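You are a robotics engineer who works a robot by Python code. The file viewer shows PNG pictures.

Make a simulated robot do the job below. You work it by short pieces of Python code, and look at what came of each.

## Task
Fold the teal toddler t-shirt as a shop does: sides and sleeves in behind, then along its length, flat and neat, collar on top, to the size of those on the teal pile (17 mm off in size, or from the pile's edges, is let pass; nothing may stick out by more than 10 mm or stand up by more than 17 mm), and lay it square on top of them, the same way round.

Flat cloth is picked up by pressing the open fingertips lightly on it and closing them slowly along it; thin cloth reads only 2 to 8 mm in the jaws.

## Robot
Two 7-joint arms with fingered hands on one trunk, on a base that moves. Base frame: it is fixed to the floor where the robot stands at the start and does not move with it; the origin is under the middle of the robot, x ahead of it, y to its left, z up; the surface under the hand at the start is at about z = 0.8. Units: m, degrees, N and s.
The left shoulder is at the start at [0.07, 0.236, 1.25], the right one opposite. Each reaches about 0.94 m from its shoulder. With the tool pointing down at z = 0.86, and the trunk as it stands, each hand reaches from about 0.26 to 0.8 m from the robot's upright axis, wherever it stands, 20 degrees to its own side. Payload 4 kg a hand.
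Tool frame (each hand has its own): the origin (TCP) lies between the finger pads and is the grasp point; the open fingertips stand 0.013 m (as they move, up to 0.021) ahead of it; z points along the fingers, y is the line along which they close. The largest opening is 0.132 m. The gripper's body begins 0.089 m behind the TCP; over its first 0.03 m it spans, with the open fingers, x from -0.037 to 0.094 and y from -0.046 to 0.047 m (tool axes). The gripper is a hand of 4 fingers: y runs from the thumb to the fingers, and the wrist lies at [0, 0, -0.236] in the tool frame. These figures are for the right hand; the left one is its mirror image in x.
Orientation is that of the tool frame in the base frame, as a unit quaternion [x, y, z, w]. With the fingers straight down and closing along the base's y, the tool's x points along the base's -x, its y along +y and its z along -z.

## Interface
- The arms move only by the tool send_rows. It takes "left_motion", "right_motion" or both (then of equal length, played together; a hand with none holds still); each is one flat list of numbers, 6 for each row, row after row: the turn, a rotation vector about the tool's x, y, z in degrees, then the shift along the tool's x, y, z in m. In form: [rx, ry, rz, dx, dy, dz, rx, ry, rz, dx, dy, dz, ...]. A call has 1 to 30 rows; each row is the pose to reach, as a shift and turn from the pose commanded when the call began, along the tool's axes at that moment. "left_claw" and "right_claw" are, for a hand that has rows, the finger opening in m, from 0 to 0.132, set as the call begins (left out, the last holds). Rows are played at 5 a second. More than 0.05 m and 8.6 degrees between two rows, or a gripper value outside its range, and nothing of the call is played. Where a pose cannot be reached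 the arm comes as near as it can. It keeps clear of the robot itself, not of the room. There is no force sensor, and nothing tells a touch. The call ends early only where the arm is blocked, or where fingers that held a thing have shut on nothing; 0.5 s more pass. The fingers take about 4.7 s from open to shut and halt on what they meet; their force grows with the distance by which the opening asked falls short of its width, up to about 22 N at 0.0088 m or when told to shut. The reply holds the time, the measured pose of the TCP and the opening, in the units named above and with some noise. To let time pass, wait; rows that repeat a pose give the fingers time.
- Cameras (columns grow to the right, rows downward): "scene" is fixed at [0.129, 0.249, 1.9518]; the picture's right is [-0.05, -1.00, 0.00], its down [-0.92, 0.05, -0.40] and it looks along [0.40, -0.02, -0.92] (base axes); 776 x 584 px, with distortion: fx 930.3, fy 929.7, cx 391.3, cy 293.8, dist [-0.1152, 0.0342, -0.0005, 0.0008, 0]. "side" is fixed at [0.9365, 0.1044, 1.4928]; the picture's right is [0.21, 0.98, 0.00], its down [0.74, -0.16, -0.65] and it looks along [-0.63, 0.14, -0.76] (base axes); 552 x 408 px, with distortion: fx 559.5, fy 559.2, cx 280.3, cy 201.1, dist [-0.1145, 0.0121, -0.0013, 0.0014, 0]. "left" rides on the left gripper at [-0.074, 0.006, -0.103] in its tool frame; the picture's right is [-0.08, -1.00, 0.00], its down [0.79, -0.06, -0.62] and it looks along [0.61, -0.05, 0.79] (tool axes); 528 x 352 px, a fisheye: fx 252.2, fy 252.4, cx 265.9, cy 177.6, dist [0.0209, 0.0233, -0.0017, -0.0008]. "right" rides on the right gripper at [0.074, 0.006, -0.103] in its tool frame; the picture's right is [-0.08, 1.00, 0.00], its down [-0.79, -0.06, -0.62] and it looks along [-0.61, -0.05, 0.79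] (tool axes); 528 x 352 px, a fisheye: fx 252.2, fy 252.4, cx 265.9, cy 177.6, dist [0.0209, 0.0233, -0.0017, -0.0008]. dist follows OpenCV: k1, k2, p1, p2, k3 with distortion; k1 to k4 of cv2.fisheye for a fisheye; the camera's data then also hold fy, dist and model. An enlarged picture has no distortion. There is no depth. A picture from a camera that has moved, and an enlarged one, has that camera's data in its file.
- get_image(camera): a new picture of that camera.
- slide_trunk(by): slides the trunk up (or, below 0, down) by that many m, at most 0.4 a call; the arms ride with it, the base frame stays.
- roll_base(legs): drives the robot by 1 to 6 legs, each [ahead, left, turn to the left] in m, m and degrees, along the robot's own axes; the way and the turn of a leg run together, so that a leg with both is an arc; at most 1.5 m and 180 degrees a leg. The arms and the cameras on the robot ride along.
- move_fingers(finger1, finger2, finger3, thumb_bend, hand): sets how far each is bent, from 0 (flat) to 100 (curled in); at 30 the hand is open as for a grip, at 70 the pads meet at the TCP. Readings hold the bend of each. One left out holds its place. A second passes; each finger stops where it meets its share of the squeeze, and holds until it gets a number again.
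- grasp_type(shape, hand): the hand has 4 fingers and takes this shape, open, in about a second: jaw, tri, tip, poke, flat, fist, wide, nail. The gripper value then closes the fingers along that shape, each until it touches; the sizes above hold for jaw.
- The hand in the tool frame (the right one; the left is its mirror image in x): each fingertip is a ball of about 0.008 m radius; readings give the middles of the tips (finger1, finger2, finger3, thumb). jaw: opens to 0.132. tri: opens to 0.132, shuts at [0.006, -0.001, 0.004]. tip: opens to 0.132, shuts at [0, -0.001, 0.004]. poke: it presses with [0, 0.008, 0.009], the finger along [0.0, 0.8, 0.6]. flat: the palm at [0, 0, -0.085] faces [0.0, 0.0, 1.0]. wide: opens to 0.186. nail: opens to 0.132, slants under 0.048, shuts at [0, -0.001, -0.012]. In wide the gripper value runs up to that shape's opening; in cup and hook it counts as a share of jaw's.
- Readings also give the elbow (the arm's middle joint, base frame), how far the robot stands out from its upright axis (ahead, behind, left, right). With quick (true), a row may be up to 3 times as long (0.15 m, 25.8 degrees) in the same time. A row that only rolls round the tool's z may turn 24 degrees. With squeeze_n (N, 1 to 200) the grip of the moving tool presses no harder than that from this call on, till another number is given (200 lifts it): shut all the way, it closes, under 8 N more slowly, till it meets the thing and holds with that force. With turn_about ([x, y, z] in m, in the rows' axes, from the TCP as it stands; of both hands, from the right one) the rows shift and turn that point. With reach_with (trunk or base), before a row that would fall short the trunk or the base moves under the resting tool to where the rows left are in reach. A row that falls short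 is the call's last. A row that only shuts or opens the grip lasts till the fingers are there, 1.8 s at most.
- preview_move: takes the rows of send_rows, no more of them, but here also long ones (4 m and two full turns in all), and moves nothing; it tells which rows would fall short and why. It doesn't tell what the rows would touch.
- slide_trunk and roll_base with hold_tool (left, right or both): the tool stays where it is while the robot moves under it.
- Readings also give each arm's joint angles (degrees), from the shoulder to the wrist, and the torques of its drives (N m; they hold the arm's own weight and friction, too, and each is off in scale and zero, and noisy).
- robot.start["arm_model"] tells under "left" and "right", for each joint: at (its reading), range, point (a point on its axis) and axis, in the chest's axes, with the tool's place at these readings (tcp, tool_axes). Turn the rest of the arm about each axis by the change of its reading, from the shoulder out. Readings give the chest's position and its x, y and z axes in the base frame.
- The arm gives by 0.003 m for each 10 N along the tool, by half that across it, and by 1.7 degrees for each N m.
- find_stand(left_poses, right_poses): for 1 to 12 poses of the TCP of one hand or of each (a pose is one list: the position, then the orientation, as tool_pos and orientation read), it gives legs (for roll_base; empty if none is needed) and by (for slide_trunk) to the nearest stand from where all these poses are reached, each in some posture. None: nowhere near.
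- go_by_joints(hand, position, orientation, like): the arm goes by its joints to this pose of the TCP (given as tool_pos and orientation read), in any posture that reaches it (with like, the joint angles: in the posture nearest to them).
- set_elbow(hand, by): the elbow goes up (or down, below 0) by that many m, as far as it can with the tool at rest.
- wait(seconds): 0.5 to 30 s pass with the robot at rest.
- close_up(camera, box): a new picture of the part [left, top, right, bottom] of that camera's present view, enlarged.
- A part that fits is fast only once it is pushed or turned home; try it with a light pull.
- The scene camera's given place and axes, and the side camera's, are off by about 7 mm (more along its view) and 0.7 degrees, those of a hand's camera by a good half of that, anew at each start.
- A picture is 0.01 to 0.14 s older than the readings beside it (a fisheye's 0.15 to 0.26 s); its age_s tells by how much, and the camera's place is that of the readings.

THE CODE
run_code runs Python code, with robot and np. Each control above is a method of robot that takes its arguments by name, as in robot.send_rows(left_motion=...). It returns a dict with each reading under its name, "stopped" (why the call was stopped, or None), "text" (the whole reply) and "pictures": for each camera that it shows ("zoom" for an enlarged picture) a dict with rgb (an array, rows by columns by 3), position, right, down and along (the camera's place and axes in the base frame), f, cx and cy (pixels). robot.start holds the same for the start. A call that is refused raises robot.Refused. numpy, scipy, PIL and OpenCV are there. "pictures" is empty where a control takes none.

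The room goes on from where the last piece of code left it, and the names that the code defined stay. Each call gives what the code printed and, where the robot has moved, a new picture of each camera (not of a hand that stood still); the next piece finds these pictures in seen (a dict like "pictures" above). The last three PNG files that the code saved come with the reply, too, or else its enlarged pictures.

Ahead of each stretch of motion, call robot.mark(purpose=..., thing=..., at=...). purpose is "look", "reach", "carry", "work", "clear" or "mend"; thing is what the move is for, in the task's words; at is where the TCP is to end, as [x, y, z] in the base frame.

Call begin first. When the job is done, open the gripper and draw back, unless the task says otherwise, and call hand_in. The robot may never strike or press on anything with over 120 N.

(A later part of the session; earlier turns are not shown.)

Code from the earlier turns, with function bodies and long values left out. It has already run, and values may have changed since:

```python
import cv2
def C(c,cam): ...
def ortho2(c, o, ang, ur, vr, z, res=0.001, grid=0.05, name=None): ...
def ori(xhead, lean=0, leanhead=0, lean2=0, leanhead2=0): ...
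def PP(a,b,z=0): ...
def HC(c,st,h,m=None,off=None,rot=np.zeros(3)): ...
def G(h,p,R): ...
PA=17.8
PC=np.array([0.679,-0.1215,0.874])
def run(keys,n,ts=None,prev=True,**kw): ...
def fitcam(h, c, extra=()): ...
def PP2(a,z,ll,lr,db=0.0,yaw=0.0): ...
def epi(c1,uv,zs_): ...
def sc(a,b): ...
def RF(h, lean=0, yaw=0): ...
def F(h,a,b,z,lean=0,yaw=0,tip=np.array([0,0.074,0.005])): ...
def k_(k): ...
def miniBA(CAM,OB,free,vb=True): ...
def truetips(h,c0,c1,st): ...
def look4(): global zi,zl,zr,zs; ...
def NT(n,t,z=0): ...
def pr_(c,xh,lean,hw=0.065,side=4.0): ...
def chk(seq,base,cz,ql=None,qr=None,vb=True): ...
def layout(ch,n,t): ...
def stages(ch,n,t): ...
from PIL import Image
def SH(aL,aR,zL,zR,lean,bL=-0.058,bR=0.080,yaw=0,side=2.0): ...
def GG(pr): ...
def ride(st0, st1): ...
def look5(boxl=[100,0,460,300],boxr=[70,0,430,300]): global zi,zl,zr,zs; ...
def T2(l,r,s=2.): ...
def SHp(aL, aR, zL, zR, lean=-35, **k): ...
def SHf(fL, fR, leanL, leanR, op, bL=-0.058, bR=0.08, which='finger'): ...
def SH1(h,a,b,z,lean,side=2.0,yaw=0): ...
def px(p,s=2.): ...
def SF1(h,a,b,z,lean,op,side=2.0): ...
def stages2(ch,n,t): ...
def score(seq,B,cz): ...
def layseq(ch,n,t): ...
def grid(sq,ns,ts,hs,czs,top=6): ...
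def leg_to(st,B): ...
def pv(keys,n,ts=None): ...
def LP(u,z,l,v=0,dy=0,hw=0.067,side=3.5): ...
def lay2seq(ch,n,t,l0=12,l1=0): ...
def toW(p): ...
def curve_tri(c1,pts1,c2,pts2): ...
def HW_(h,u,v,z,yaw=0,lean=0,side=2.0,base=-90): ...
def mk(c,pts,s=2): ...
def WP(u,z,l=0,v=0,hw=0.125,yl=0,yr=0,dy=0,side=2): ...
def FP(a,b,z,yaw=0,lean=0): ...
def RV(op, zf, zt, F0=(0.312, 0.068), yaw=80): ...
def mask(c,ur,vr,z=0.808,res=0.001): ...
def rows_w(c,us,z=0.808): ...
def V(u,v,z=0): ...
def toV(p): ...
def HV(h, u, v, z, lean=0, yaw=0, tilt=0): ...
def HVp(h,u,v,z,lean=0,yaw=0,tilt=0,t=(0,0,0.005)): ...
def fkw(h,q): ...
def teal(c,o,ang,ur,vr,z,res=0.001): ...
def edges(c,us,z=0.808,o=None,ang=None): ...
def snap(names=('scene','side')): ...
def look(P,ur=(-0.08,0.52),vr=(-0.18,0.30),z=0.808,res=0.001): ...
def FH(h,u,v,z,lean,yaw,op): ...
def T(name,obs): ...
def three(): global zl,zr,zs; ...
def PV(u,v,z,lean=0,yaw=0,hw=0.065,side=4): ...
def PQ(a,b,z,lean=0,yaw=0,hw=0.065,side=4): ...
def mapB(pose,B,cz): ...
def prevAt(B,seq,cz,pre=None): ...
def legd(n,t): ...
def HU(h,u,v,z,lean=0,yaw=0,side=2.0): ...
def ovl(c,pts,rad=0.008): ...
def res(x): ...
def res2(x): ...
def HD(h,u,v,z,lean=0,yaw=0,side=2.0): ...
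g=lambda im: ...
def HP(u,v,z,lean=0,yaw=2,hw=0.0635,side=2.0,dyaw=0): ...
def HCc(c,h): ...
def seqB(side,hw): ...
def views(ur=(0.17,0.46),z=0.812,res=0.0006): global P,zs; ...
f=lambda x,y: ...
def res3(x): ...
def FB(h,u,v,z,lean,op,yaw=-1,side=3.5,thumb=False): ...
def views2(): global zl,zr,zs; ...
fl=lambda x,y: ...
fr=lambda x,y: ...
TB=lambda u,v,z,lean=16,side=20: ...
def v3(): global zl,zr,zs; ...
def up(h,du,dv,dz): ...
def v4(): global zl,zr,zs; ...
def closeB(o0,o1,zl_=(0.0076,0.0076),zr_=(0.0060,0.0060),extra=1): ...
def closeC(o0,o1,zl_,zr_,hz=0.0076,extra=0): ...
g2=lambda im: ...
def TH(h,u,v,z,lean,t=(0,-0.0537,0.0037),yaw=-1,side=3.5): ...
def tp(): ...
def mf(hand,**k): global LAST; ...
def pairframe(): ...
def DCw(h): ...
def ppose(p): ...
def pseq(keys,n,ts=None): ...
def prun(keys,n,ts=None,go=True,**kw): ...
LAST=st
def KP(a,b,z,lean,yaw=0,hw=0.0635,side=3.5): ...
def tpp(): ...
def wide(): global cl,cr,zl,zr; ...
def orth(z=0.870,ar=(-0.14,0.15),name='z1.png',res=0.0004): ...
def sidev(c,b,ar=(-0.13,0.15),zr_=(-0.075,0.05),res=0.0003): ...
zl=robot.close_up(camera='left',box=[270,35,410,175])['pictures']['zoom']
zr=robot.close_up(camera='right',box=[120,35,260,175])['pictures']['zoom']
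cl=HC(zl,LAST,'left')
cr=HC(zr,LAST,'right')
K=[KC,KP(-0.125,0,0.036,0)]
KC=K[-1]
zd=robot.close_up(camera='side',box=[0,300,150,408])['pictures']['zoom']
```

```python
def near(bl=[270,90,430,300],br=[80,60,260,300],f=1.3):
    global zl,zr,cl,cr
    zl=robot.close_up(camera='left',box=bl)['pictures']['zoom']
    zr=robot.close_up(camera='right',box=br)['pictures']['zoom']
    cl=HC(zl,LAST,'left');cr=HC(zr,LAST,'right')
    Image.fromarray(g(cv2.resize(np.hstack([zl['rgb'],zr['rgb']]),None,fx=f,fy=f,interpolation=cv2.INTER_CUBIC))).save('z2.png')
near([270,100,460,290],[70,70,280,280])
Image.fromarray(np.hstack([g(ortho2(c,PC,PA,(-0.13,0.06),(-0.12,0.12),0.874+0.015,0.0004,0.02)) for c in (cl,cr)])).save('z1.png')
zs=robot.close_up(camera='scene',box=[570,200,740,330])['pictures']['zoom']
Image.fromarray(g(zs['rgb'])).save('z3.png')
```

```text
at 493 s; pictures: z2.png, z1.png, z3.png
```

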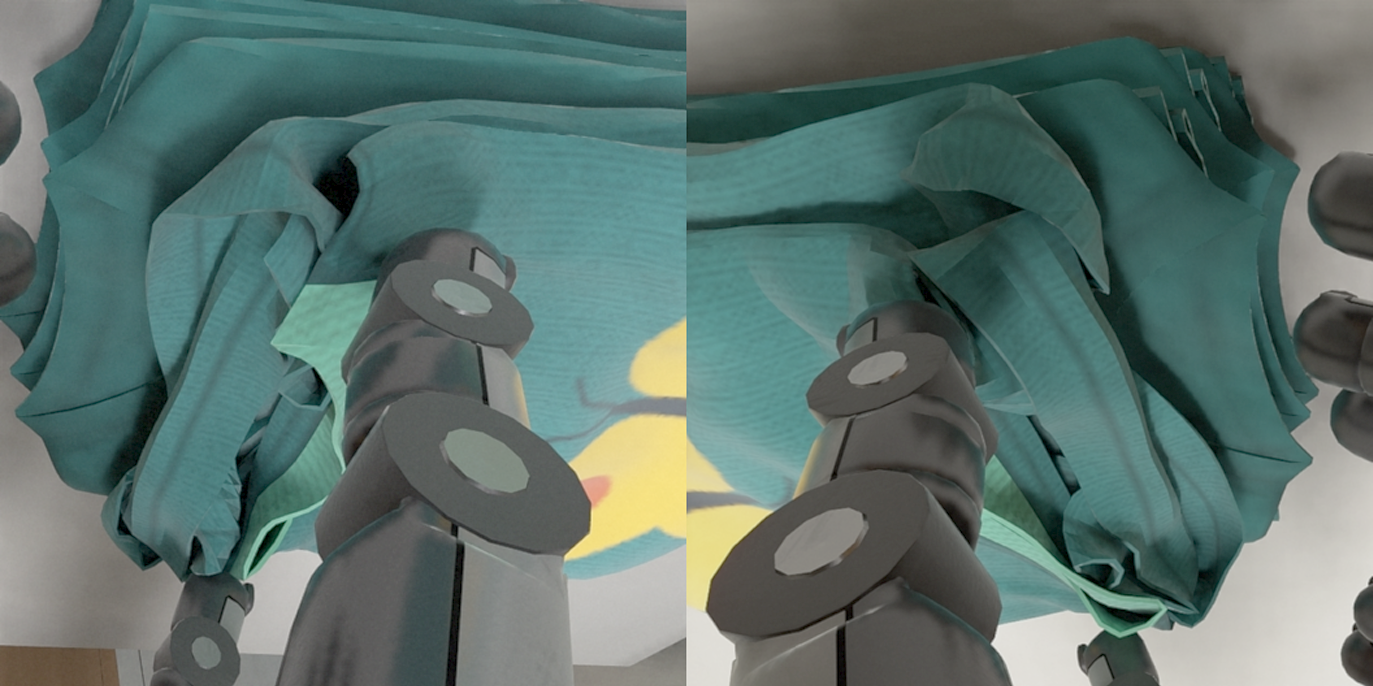

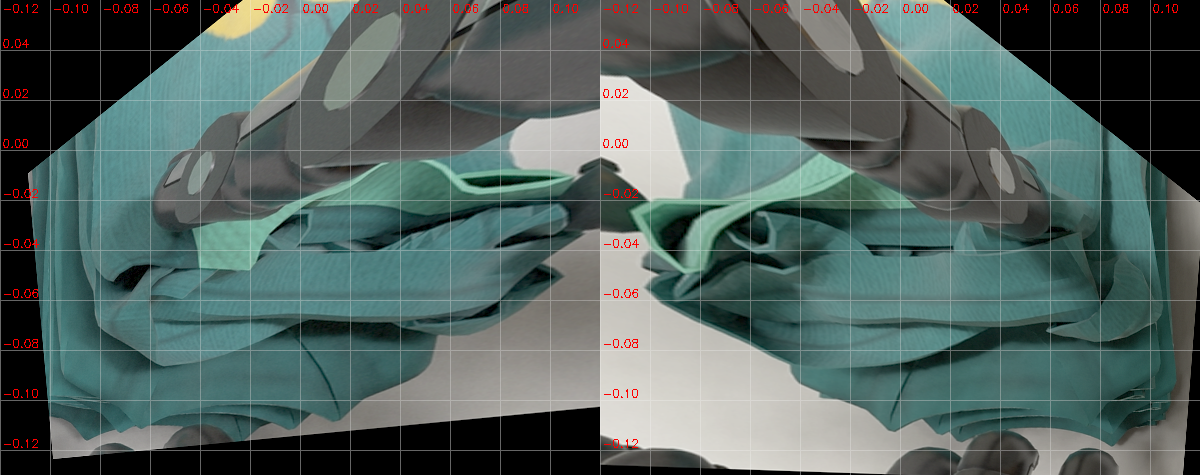

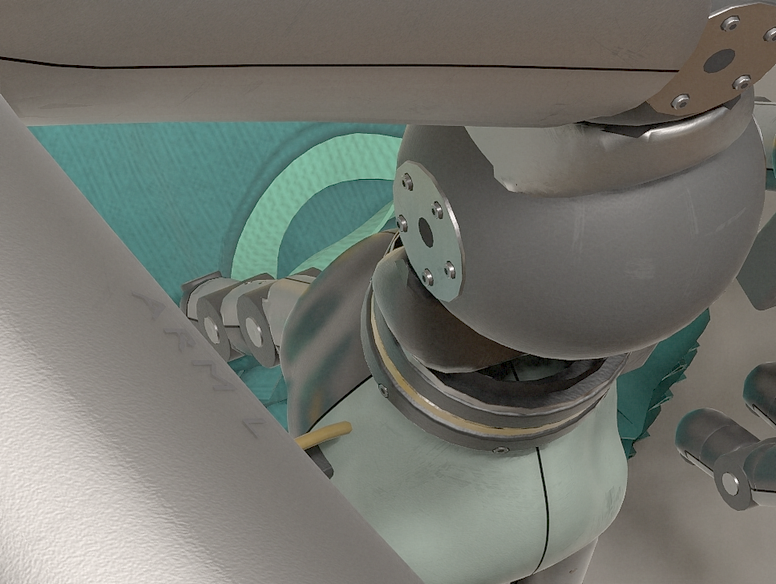

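```python
def TP(h,a,b,z,lean=0,yaw=0,side=3.5,k=3,t=None):
    xh=PA-90+yaw;R=ori(xh,lean,xh+90,side,xh+(180 if h=='left' else 0))
    t=np.array(LAST[h+'_fingertips'][k]) if t is None else np.array(t)
    return G(h,PP(a,b,z)-R.apply(t),R)
def T2(a,z,lean=0,bl=-0.064,br=0.063,**k): return (TP('left',a,bl,z,lean,**k),TP('right',a,br,z,lean,**k))
keys=[T2(-0.052,0.026),T2(-0.066,0.020)]
robot.mark(purpose='work',thing='teal t-shirt, smoothing the shoulders',at=[float(x) for x in keys[-1][1][0]])
st=run(keys,7)
tpp();near([290,100,480,290],[50,70,260,280])
zd=robot.close_up(camera='side',box=[0,300,150,408])['pictures']['zoom']
Image.fromarray(g(zd['rgb'])).save('z3.png')
Image.fromarray(np.hstack([g(ortho2(c,PC,PA,(-0.13,0.06),(-0.12,0.12),0.874+0.012,0.0004,0.02)) for c in (cl,cr)])).save('z1.png')
```

```text
t 495.4 stopped None
left [ 0.5163 -0.1061  0.8952] err mm [-0.2  0.5 -0.3] deg [-0.2 -0.2  0.1] open 0.0732 q [84.6, 15.1, -119.3, 114.6, -59.8, -17.8, 5.2] 
    tq [13.47, 0.01, 5.79, 1.52, 0.27, 0.09, -0.11] bend [73.0, 76.0, 73.0, 28.0] tipz [ 0.0028 -0.0019  0.002   0.0007]
right [ 0.5638 -0.2236  0.9008] err mm [-0.1  0.1  0.2] deg [-0.2  0.1  0.1] open 0.0732 q [83.1, 27.0, -116.8, 118.7, -62.4, -19.4, -1.7] 
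    tq [15.61, 0.58, 6.89, 3.32, 0.46, 0.05, -0.01] bend [73.0, 76.0, 73.0, 29.0] tipz [ 0.0012 -0.0023  0.0018  0.0009]
left [[-0.1513, -0.0866, 0.0162], [-0.147, -0.0644, 0.0223], [-0.1519, -0.041, 0.0199], [-0.066, -0.0647, 0.0199]]
right [[-0.1483, 0.0864, 0.0201], [-0.143, 0.0626, 0.0249], [-0.1481, 0.0404, 0.0221], [-0.0633, 0.0624, 0.0215]]
at 495 s; pictures: scene, right, left, side, z2.png, z3.png, z1.png
```

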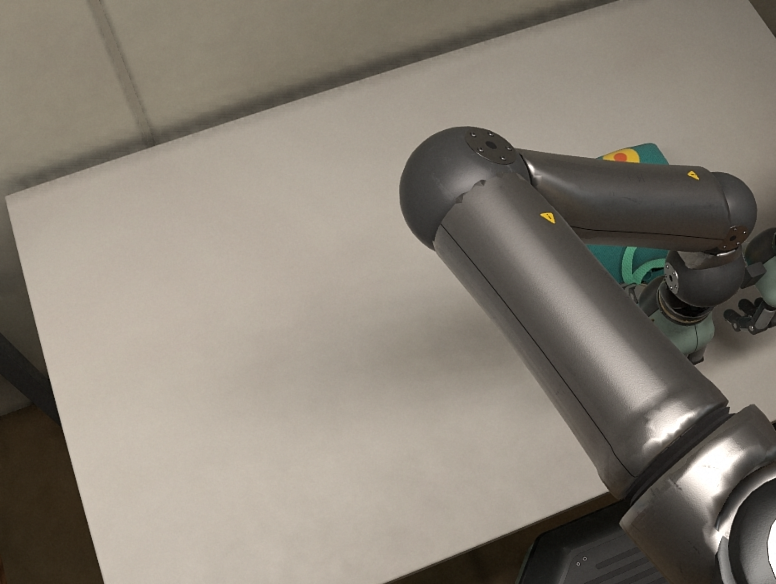

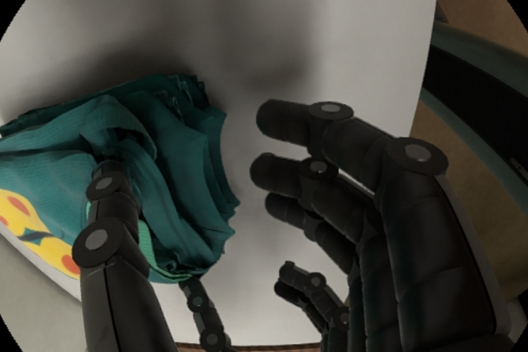

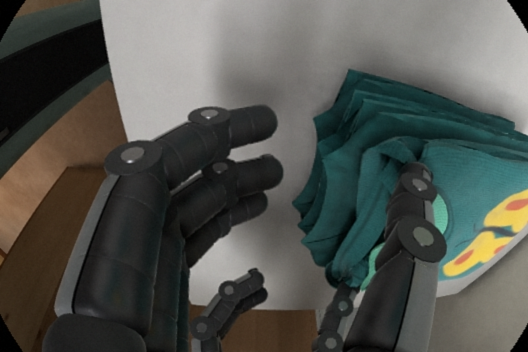

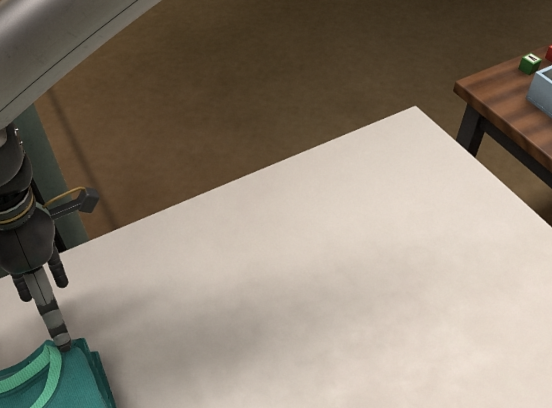

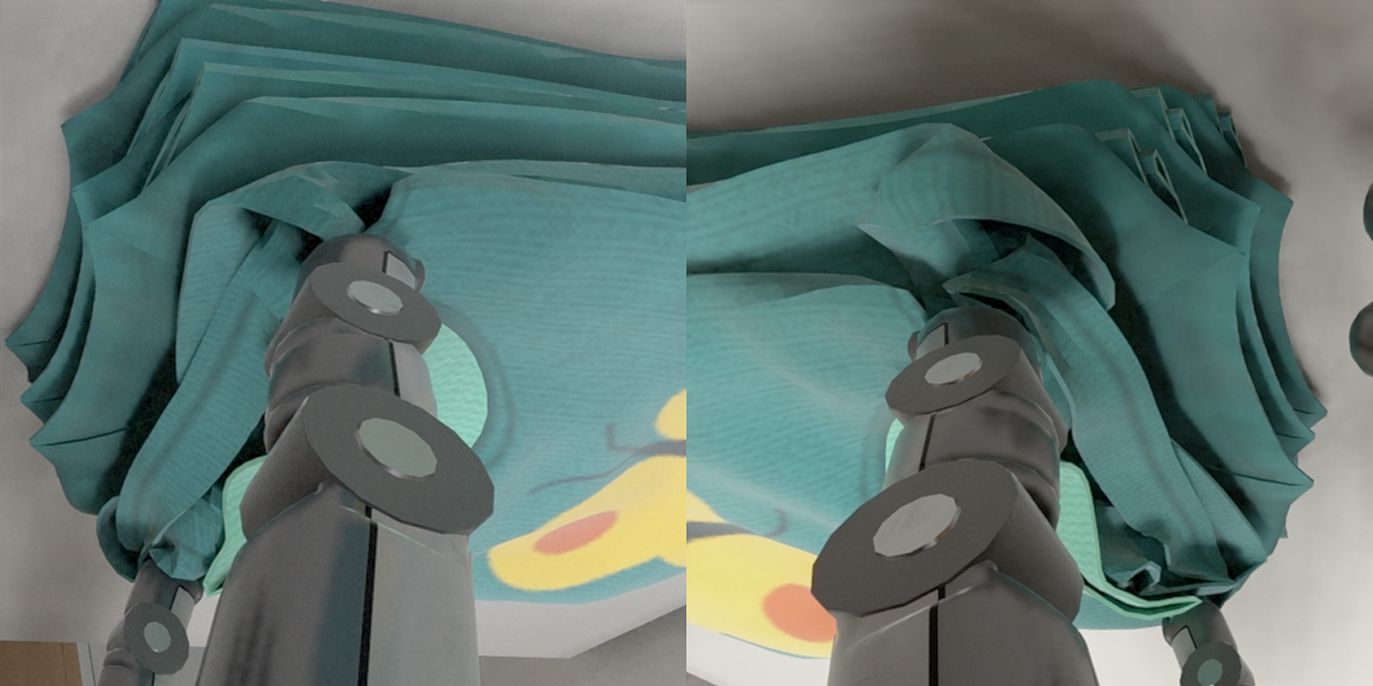

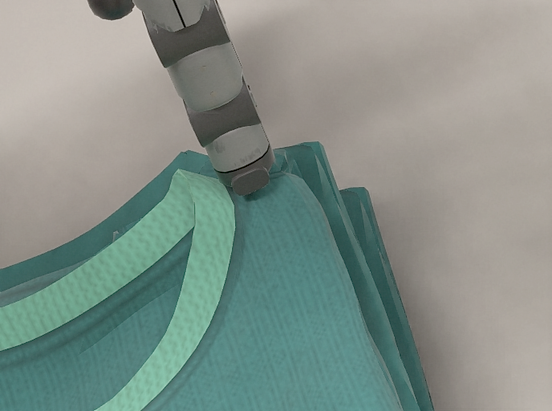

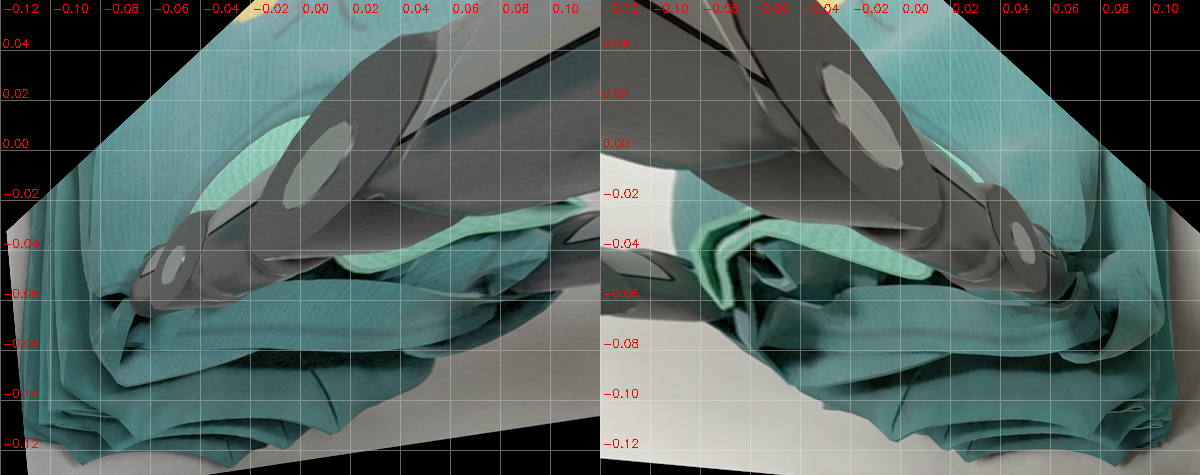

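```python
keys=[T2(-0.062,0.036),T2(-0.040,0.046),T2(-0.024,0.036,bl=-0.066,br=0.061)]
robot.mark(purpose='reach',thing='teal t-shirt, shoulders',at=[float(x) for x in keys[-1][1][0]])
st=run(keys,8)
tpp();near([260,90,450,280],[80,60,290,270])
zd=robot.close_up(camera='side',box=[0,300,150,408])['pictures']['zoom']
Image.fromarray(g(zd['rgb'])).save('z3.png')
Image.fromarray(np.hstack([g(ortho2(c,PC,PA,(-0.13,0.06),(-0.12,0.12),0.874+0.012,0.0004,0.02)) for c in (cl,cr)])).save('z1.png')
```

```text
t 497.4 stopped None
left [ 0.5563 -0.0912  0.9112] err mm [ 0.4  0.6 -0.3] deg [-0.3 -0.1  0.1] open 0.0732 q [87.1, 16.5, -117.3, 110.1, -60.3, -12.3, 0.2] 
    tq [13.92, 0.2, 5.9, 1.09, 0.34, -0.15, -0.09] bend [73.0, 76.0, 73.0, 28.0] tipz [ 0.0028 -0.0019  0.002   0.0007]
right [ 0.6005 -0.21    0.915 ] err mm [-0.2  0.1 -0.1] deg [-0.3  0.1  0.1] open 0.0732 q [85.9, 26.8, -115.5, 113.9, -62.7, -13.9, -5.4] 
    tq [16.51, 0.73, 7.29, 2.89, 0.46, -0.02, 0.03] bend [73.0, 76.0, 73.0, 29.0] tipz [ 0.0012 -0.0023  0.0018  0.0009]
left [[-0.1086, -0.0886, 0.0321], [-0.1044, -0.0663, 0.0383], [-0.1093, -0.043, 0.036], [-0.0234, -0.0666, 0.0358]]
right [[-0.1092, 0.0847, 0.0343], [-0.1039, 0.0608, 0.0391], [-0.109, 0.0386, 0.0363], [-0.0242, 0.0607, 0.0356]]
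at 497 s; pictures: scene, right, left, side, z2.png, z3.png, z1.png
```

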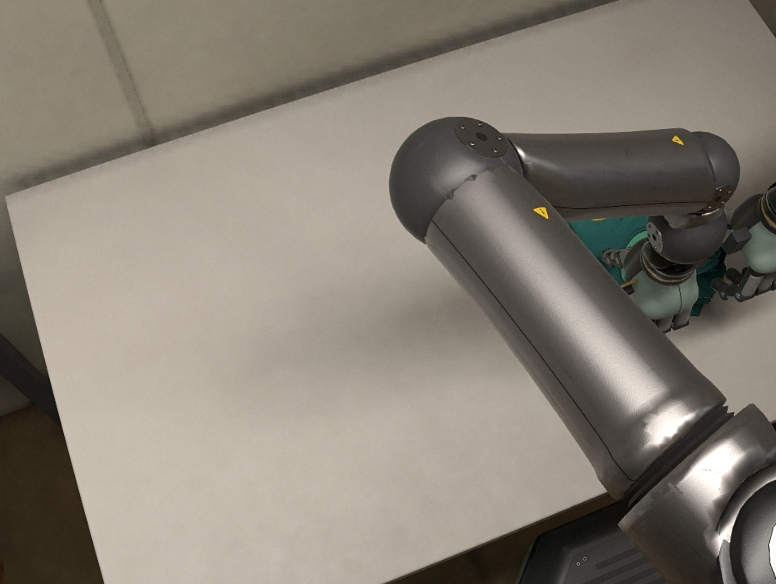

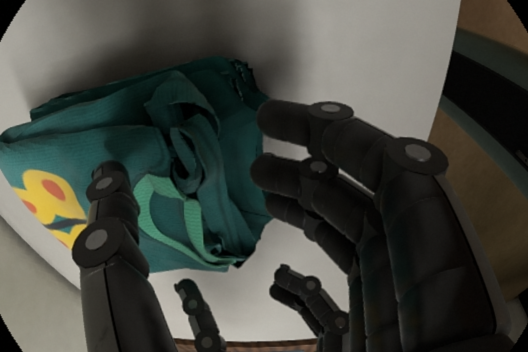

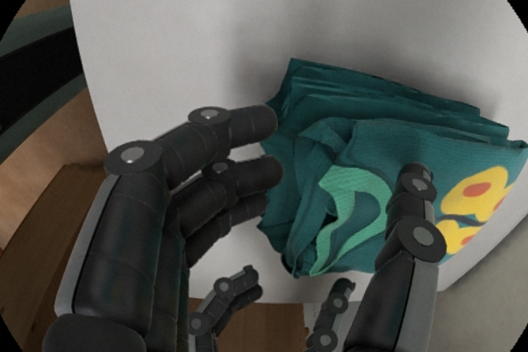

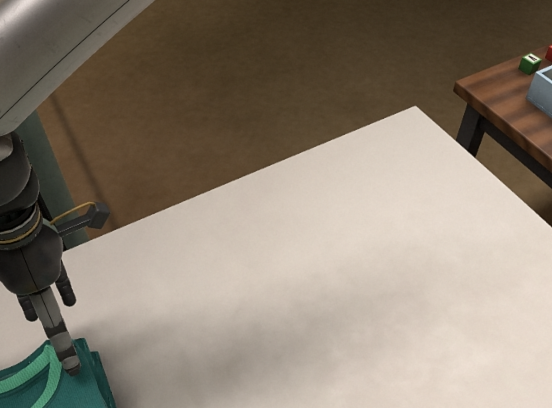

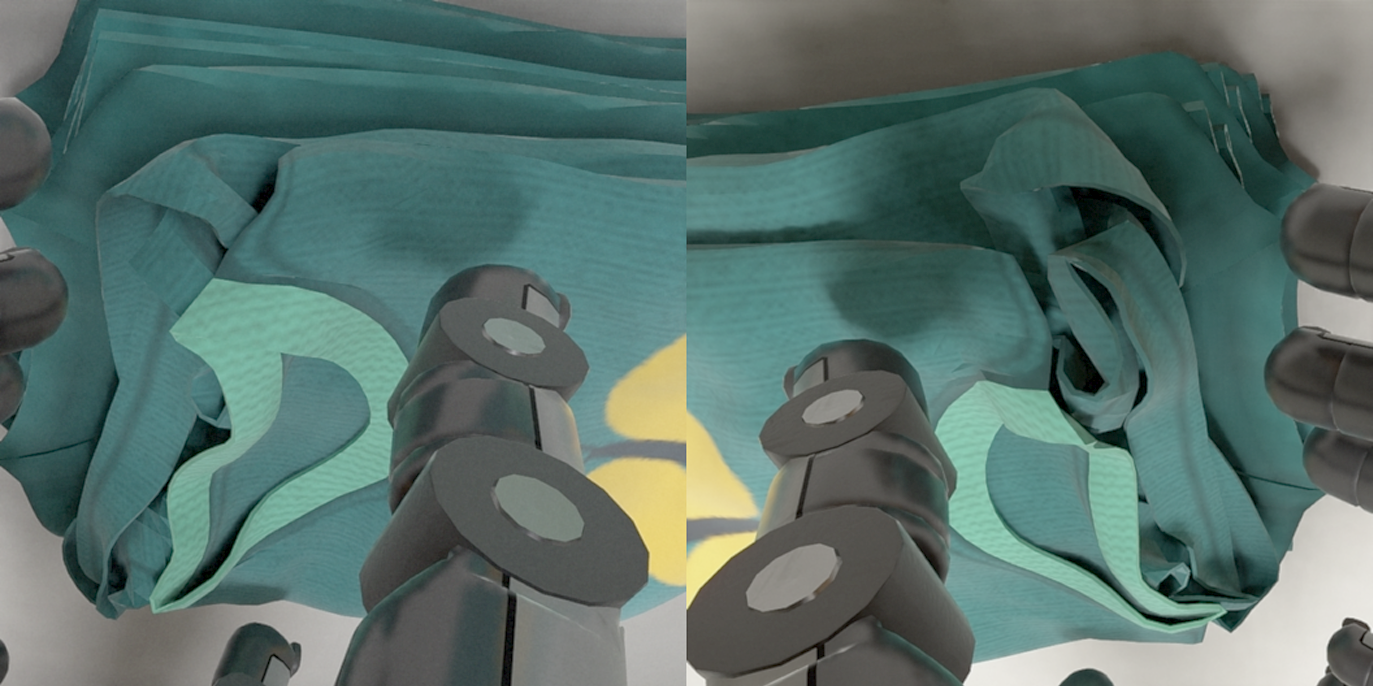

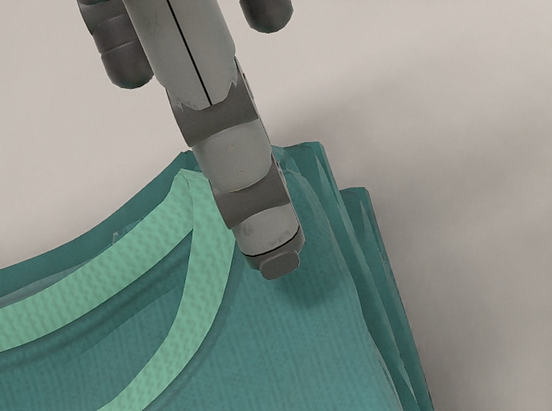

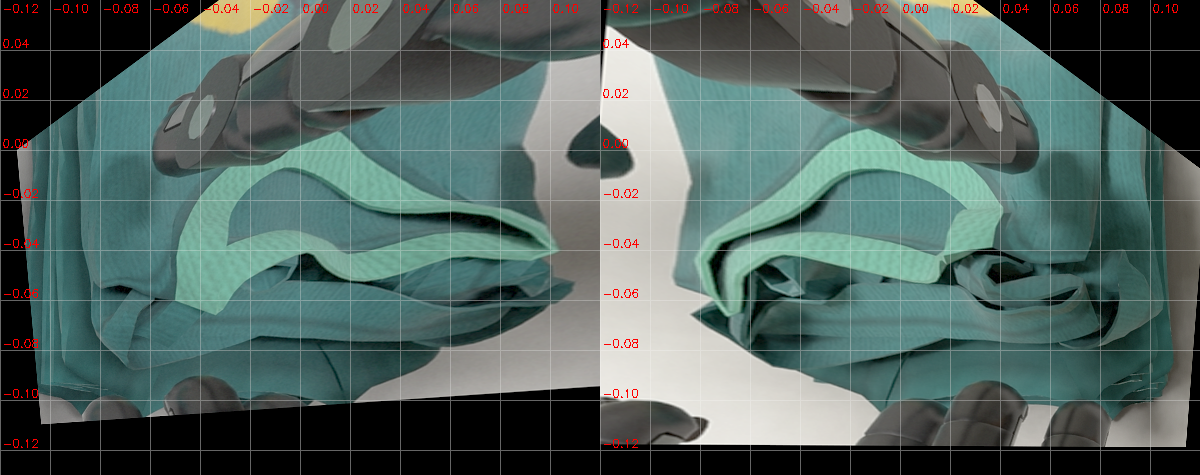

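```python
keys=[T2(-0.024,0.019,bl=-0.066,br=0.061),T2(-0.028,0.0145,bl=-0.066,br=0.0612),T2(-0.043,0.014,bl=-0.065,br=0.063)]
robot.mark(purpose='work',thing='teal t-shirt, drawing the collar half forward',at=[float(x) for x in keys[-1][1][0]])
st=run(keys,10)
def chk3(bl=[270,90,460,280],br=[70,60,280,270]):
    tpp();near(bl,br)
    zd=robot.close_up(camera='side',box=[0,300,150,408])['pictures']['zoom']
    zs=robot.close_up(camera='scene',box=[560,120,760,340])['pictures']['zoom']
    Image.fromarray(np.hstack([cv2.resize(g(zd['rgb']),(784,584)),g(ortho2(C(zs,'scene'),PC,PA,(-0.135,0.157),(-0.12,0.12),0.874+0.012,0.0005,0.02))[:584]])).save('z3.png')
    Image.fromarray(np.hstack([g(ortho2(c,PC,PA,(-0.13,0.06),(-0.12,0.12),0.874+0.012,0.0004,0.02)) for c in (cl,cr)])).save('z1.png')
chk3()
```

```text
t 499.7 stopped None
left [ 0.5383 -0.0984  0.8894] err mm [ 0.2  0.2 -0.1] deg [-0.1 -0.3  0.1] open 0.0732 q [84.8, 15.3, -119.7, 110.5, -58.3, -15.7, 1.3] 
    tq [13.36, 0.06, 5.74, 1.2, 0.33, 0.15, -0.14] bend [73.0, 76.0, 73.0, 28.0] tipz [ 0.0028 -0.0019  0.002   0.0007]
right [ 0.5829 -0.2175  0.8938] err mm [-0.4  0.3  0.7] deg [-0.2  0.1  0.1] open 0.0732 q [83.0, 26.8, -116.9, 114.8, -61.2, -17.8, -5.2] 
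    tq [15.98, 1.4, 7.01, 3.56, 0.35, 0.07, 0.06] bend [73.0, 76.0, 73.0, 29.0] tipz [ 0.0012 -0.0023  0.0018  0.0009]
left [[-0.128, -0.0872, 0.0104], [-0.1237, -0.065, 0.0165], [-0.1286, -0.0417, 0.0141], [-0.0427, -0.0653, 0.0143]]
right [[-0.1282, 0.0865, 0.0131], [-0.123, 0.0626, 0.0179], [-0.128, 0.0404, 0.0151], [-0.0433, 0.0624, 0.0145]]
at 500 s; pictures: scene, right, left, side, z2.png, z3.png, z1.png
```

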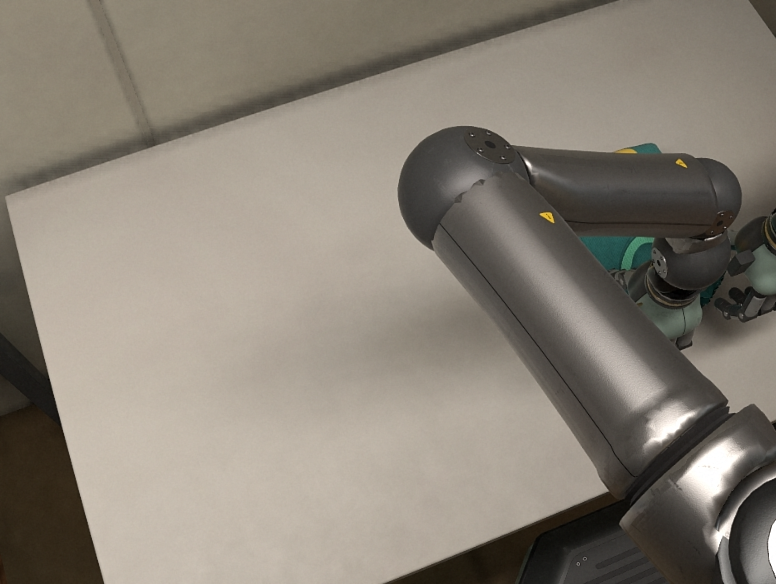

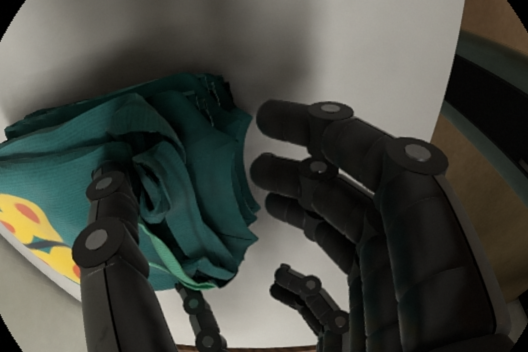

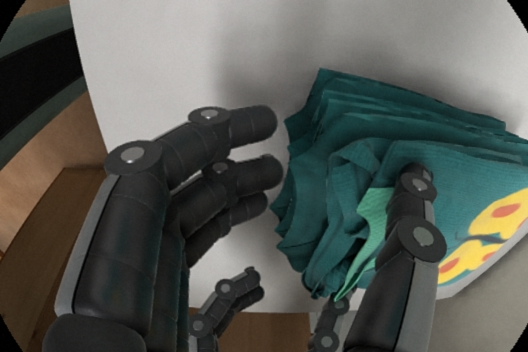

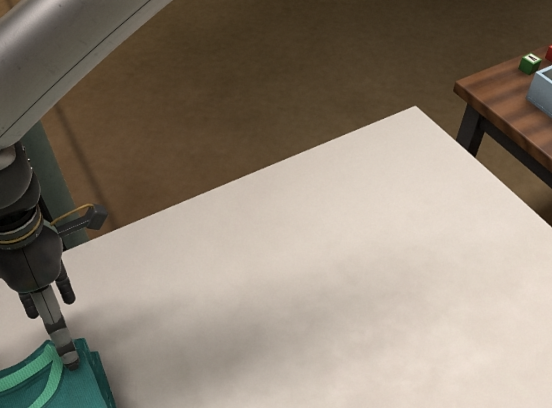

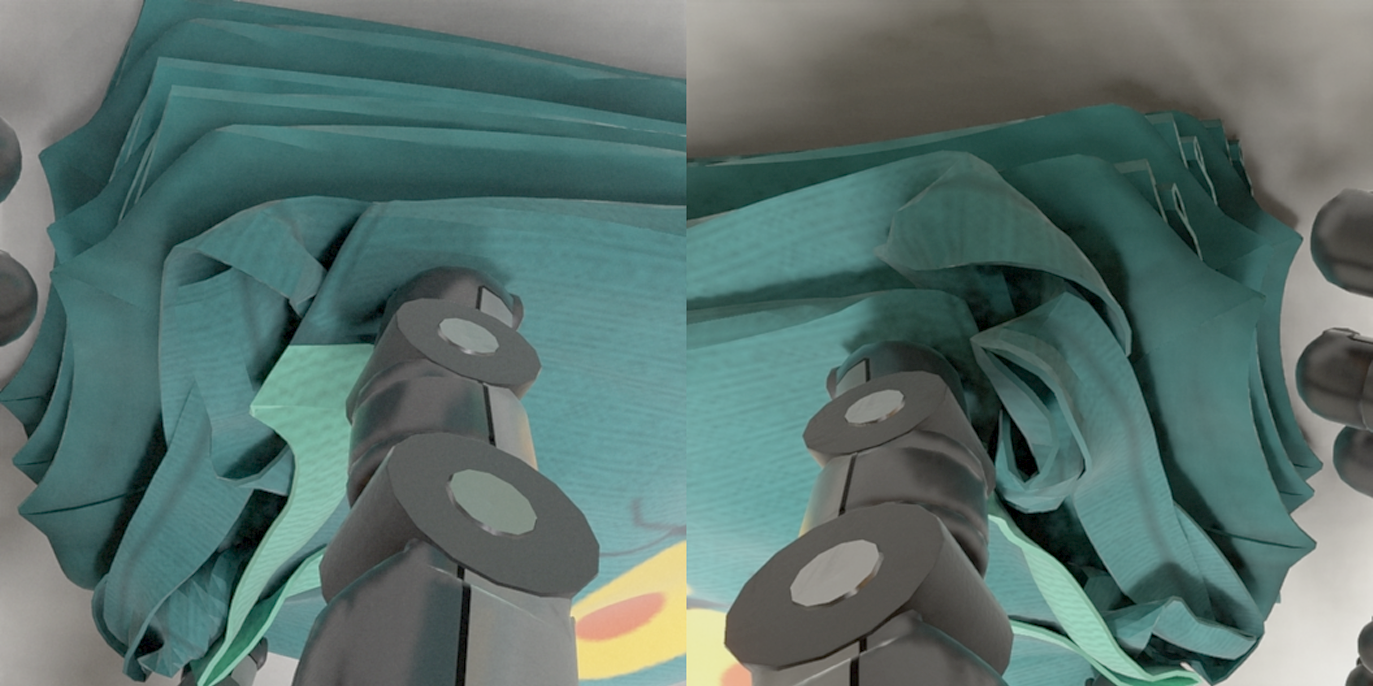

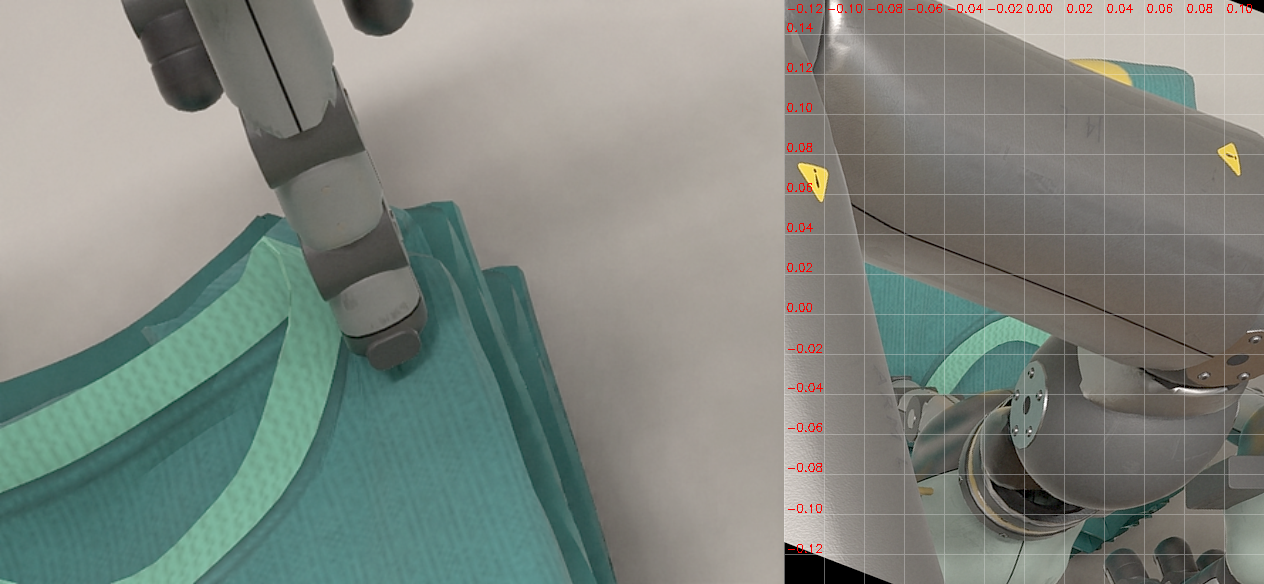

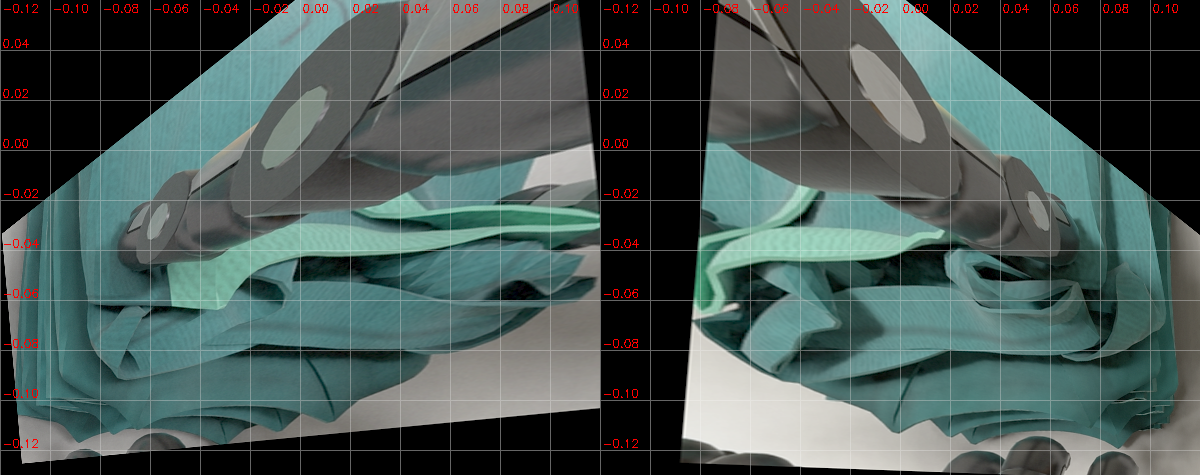

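```python
keys=[T2(-0.043,0.009,bl=-0.065,br=0.063)]
st=run(keys,3)
chk3()
```

```text
t 500.7 stopped None
left [ 0.5386 -0.098   0.8847] err mm [0.5 0.6 0.2] deg [-0.2 -0.3  0.1] open 0.0732 q [84.3, 15.3, -119.9, 110.0, -57.9, -16.0, 0.7] 
    tq [13.14, -0.72, 5.41, 1.3, 0.39, -0.06, -0.11] bend [73.0, 76.0, 73.0, 28.0] tipz [ 0.0028 -0.0019  0.002   0.0007]
right [ 0.5828 -0.2173  0.8882] err mm [-0.5  0.5  0.1] deg [-0.2 -0.1  0.1] open 0.0732 q [82.3, 26.6, -117.1, 114.0, -60.7, -18.2, -5.7] 
    tq [16.43, 0.93, 7.05, 3.55, 0.42, 0.08, 0.03] bend [73.0, 76.0, 73.0, 29.0] tipz [ 0.0012 -0.0023  0.0018  0.0009]
left [[-0.1276, -0.0875, 0.0056], [-0.1233, -0.0653, 0.0118], [-0.1282, -0.0419, 0.0095], [-0.0423, -0.0656, 0.0095]]
right [[-0.1283, 0.0862, 0.0075], [-0.123, 0.0624, 0.0123], [-0.128, 0.0402, 0.0095], [-0.0433, 0.0622, 0.0092]]
at 501 s; pictures: scene, right, left, side, z2.png, z3.png, z1.png
```

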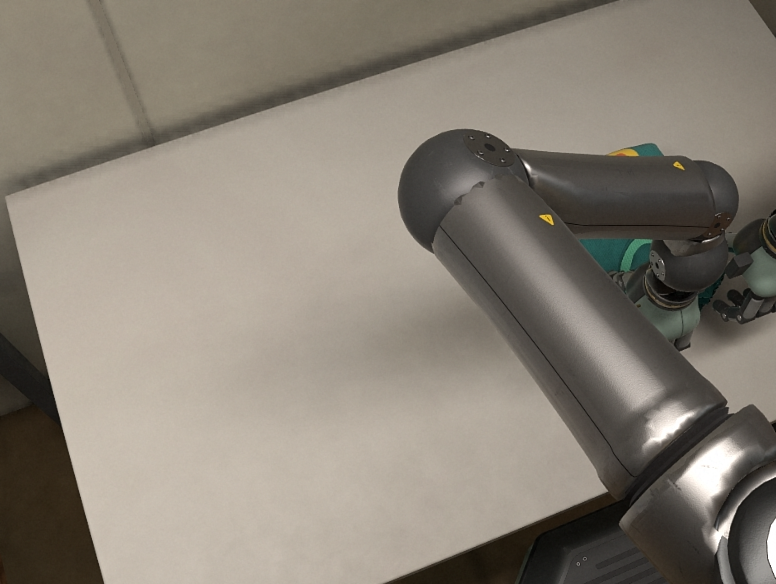

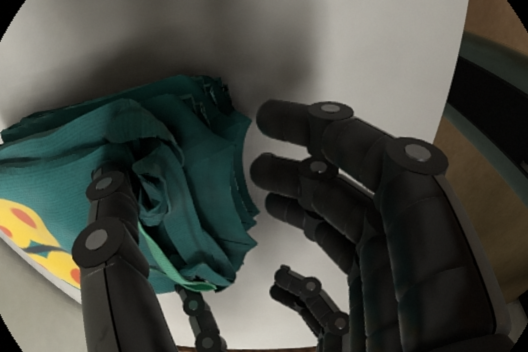

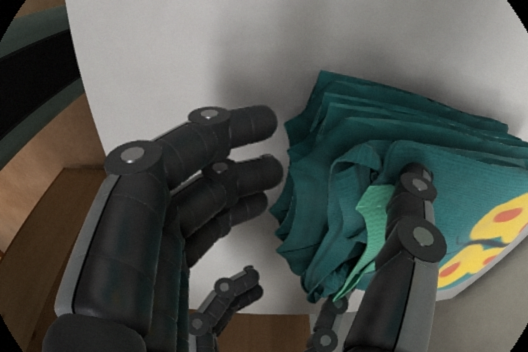

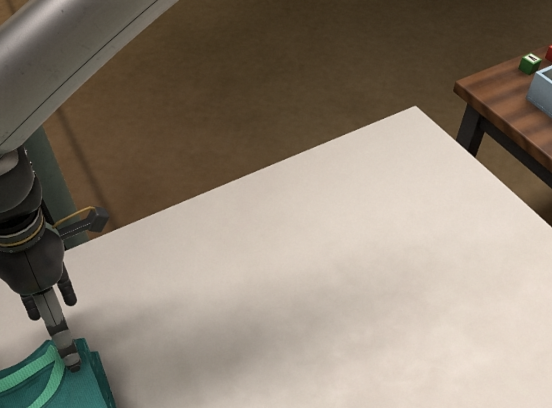

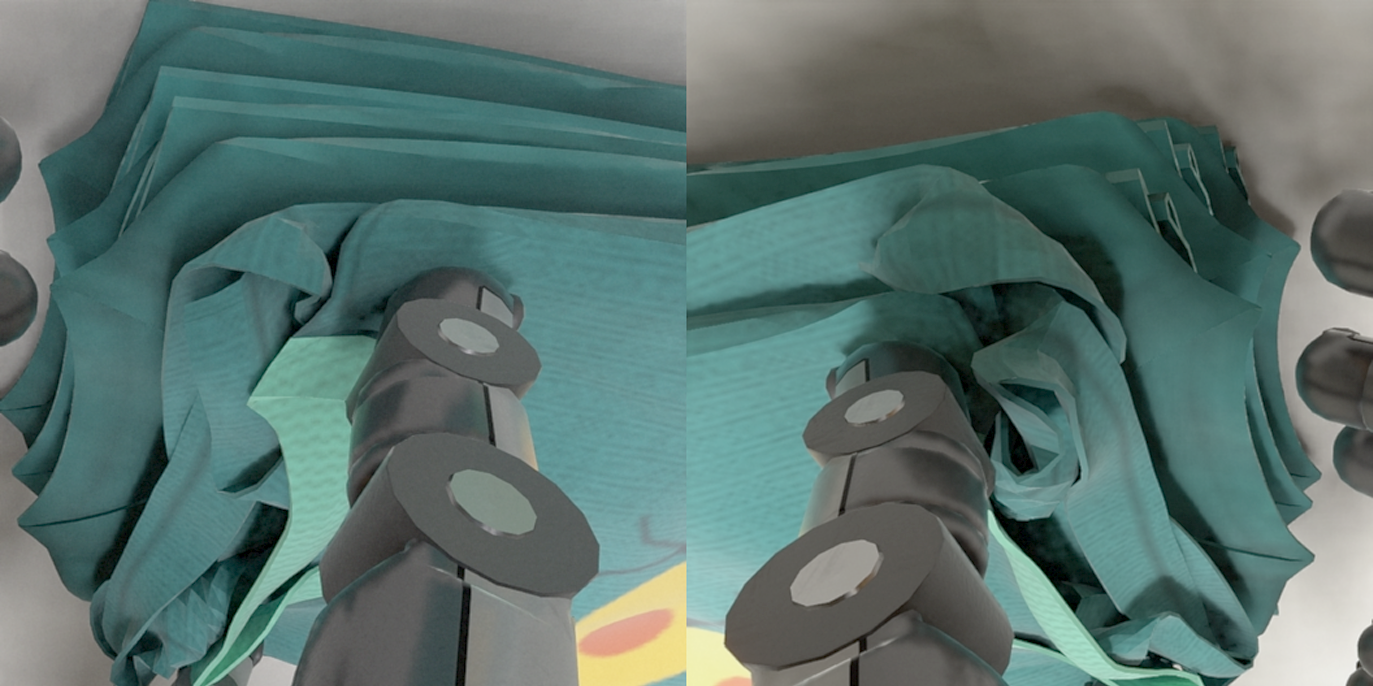

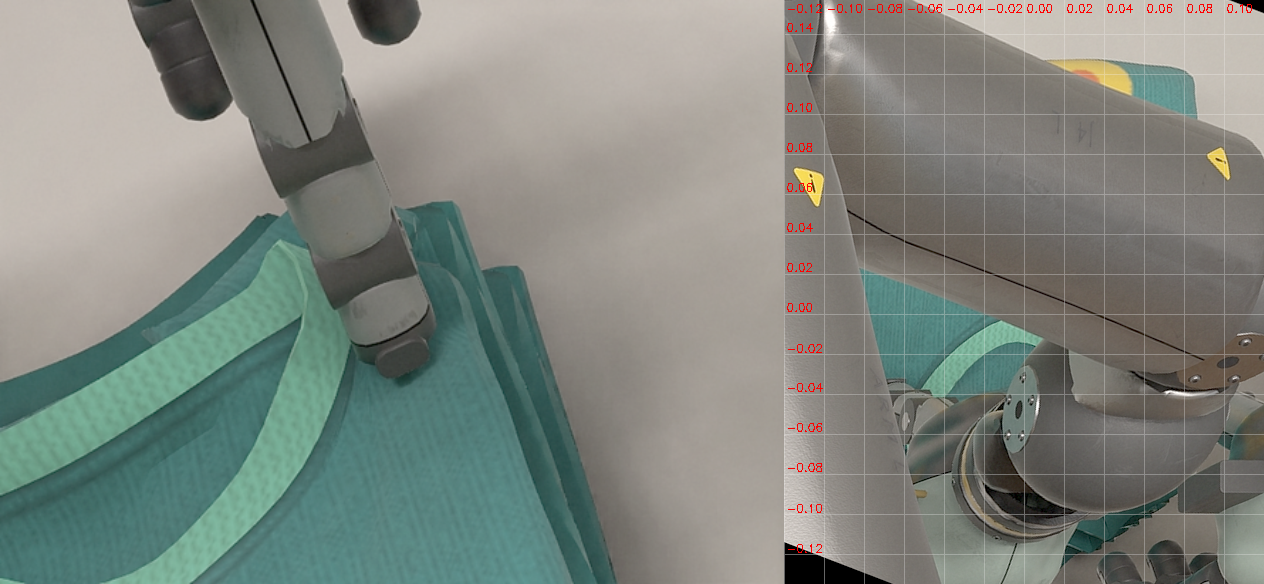

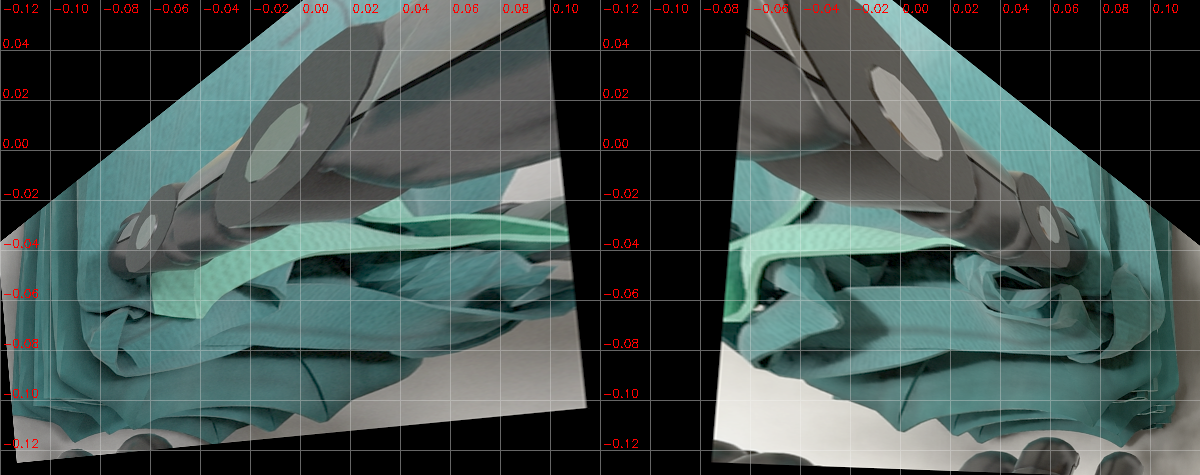

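```python
keys=[T2(-0.044,0.007,bl=-0.065,br=0.063),T2(-0.054,0.0066,bl=-0.064,br=0.064)]
st=run(keys,6)
chk3()
```

```text
t 502.4 stopped None
left [ 0.528  -0.1023  0.8823] err mm [0.1 0.6 0.2] deg [-0.1 -0.3  0.1] open 0.0738 q [83.6, 15.0, -120.1, 111.3, -58.2, -17.4, 2.2] 
    tq [13.01, -1.1, 5.76, 1.58, 0.26, 0.26, -0.13] bend [73.0, 76.0, 73.0, 27.0] tipz [ 0.0028 -0.0019  0.002  -0.0001]
right [ 0.573  -0.2219  0.8864] err mm [-0.1  0.2  0.7] deg [-0.2 -0.1  0.1] open 0.0738 q [81.8, 26.8, -117.4, 115.6, -60.8, -19.6, -4.7] 
    tq [16.3, 1.45, 6.8, 3.61, 0.36, 0.3, -0.02] bend [73.0, 76.0, 73.0, 29.0] tipz [ 0.0012 -0.0023  0.0018  0.0002]
left [[-0.139, -0.0866, 0.0033], [-0.1347, -0.0644, 0.0094], [-0.1396, -0.0411, 0.007], [-0.0535, -0.0641, 0.008]]
right [[-0.139, 0.0876, 0.0057], [-0.1337, 0.0638, 0.0105], [-0.1388, 0.0416, 0.0077], [-0.0533, 0.0638, 0.0081]]
at 502 s; pictures: scene, right, left, side, z2.png, z3.png, z1.png
```

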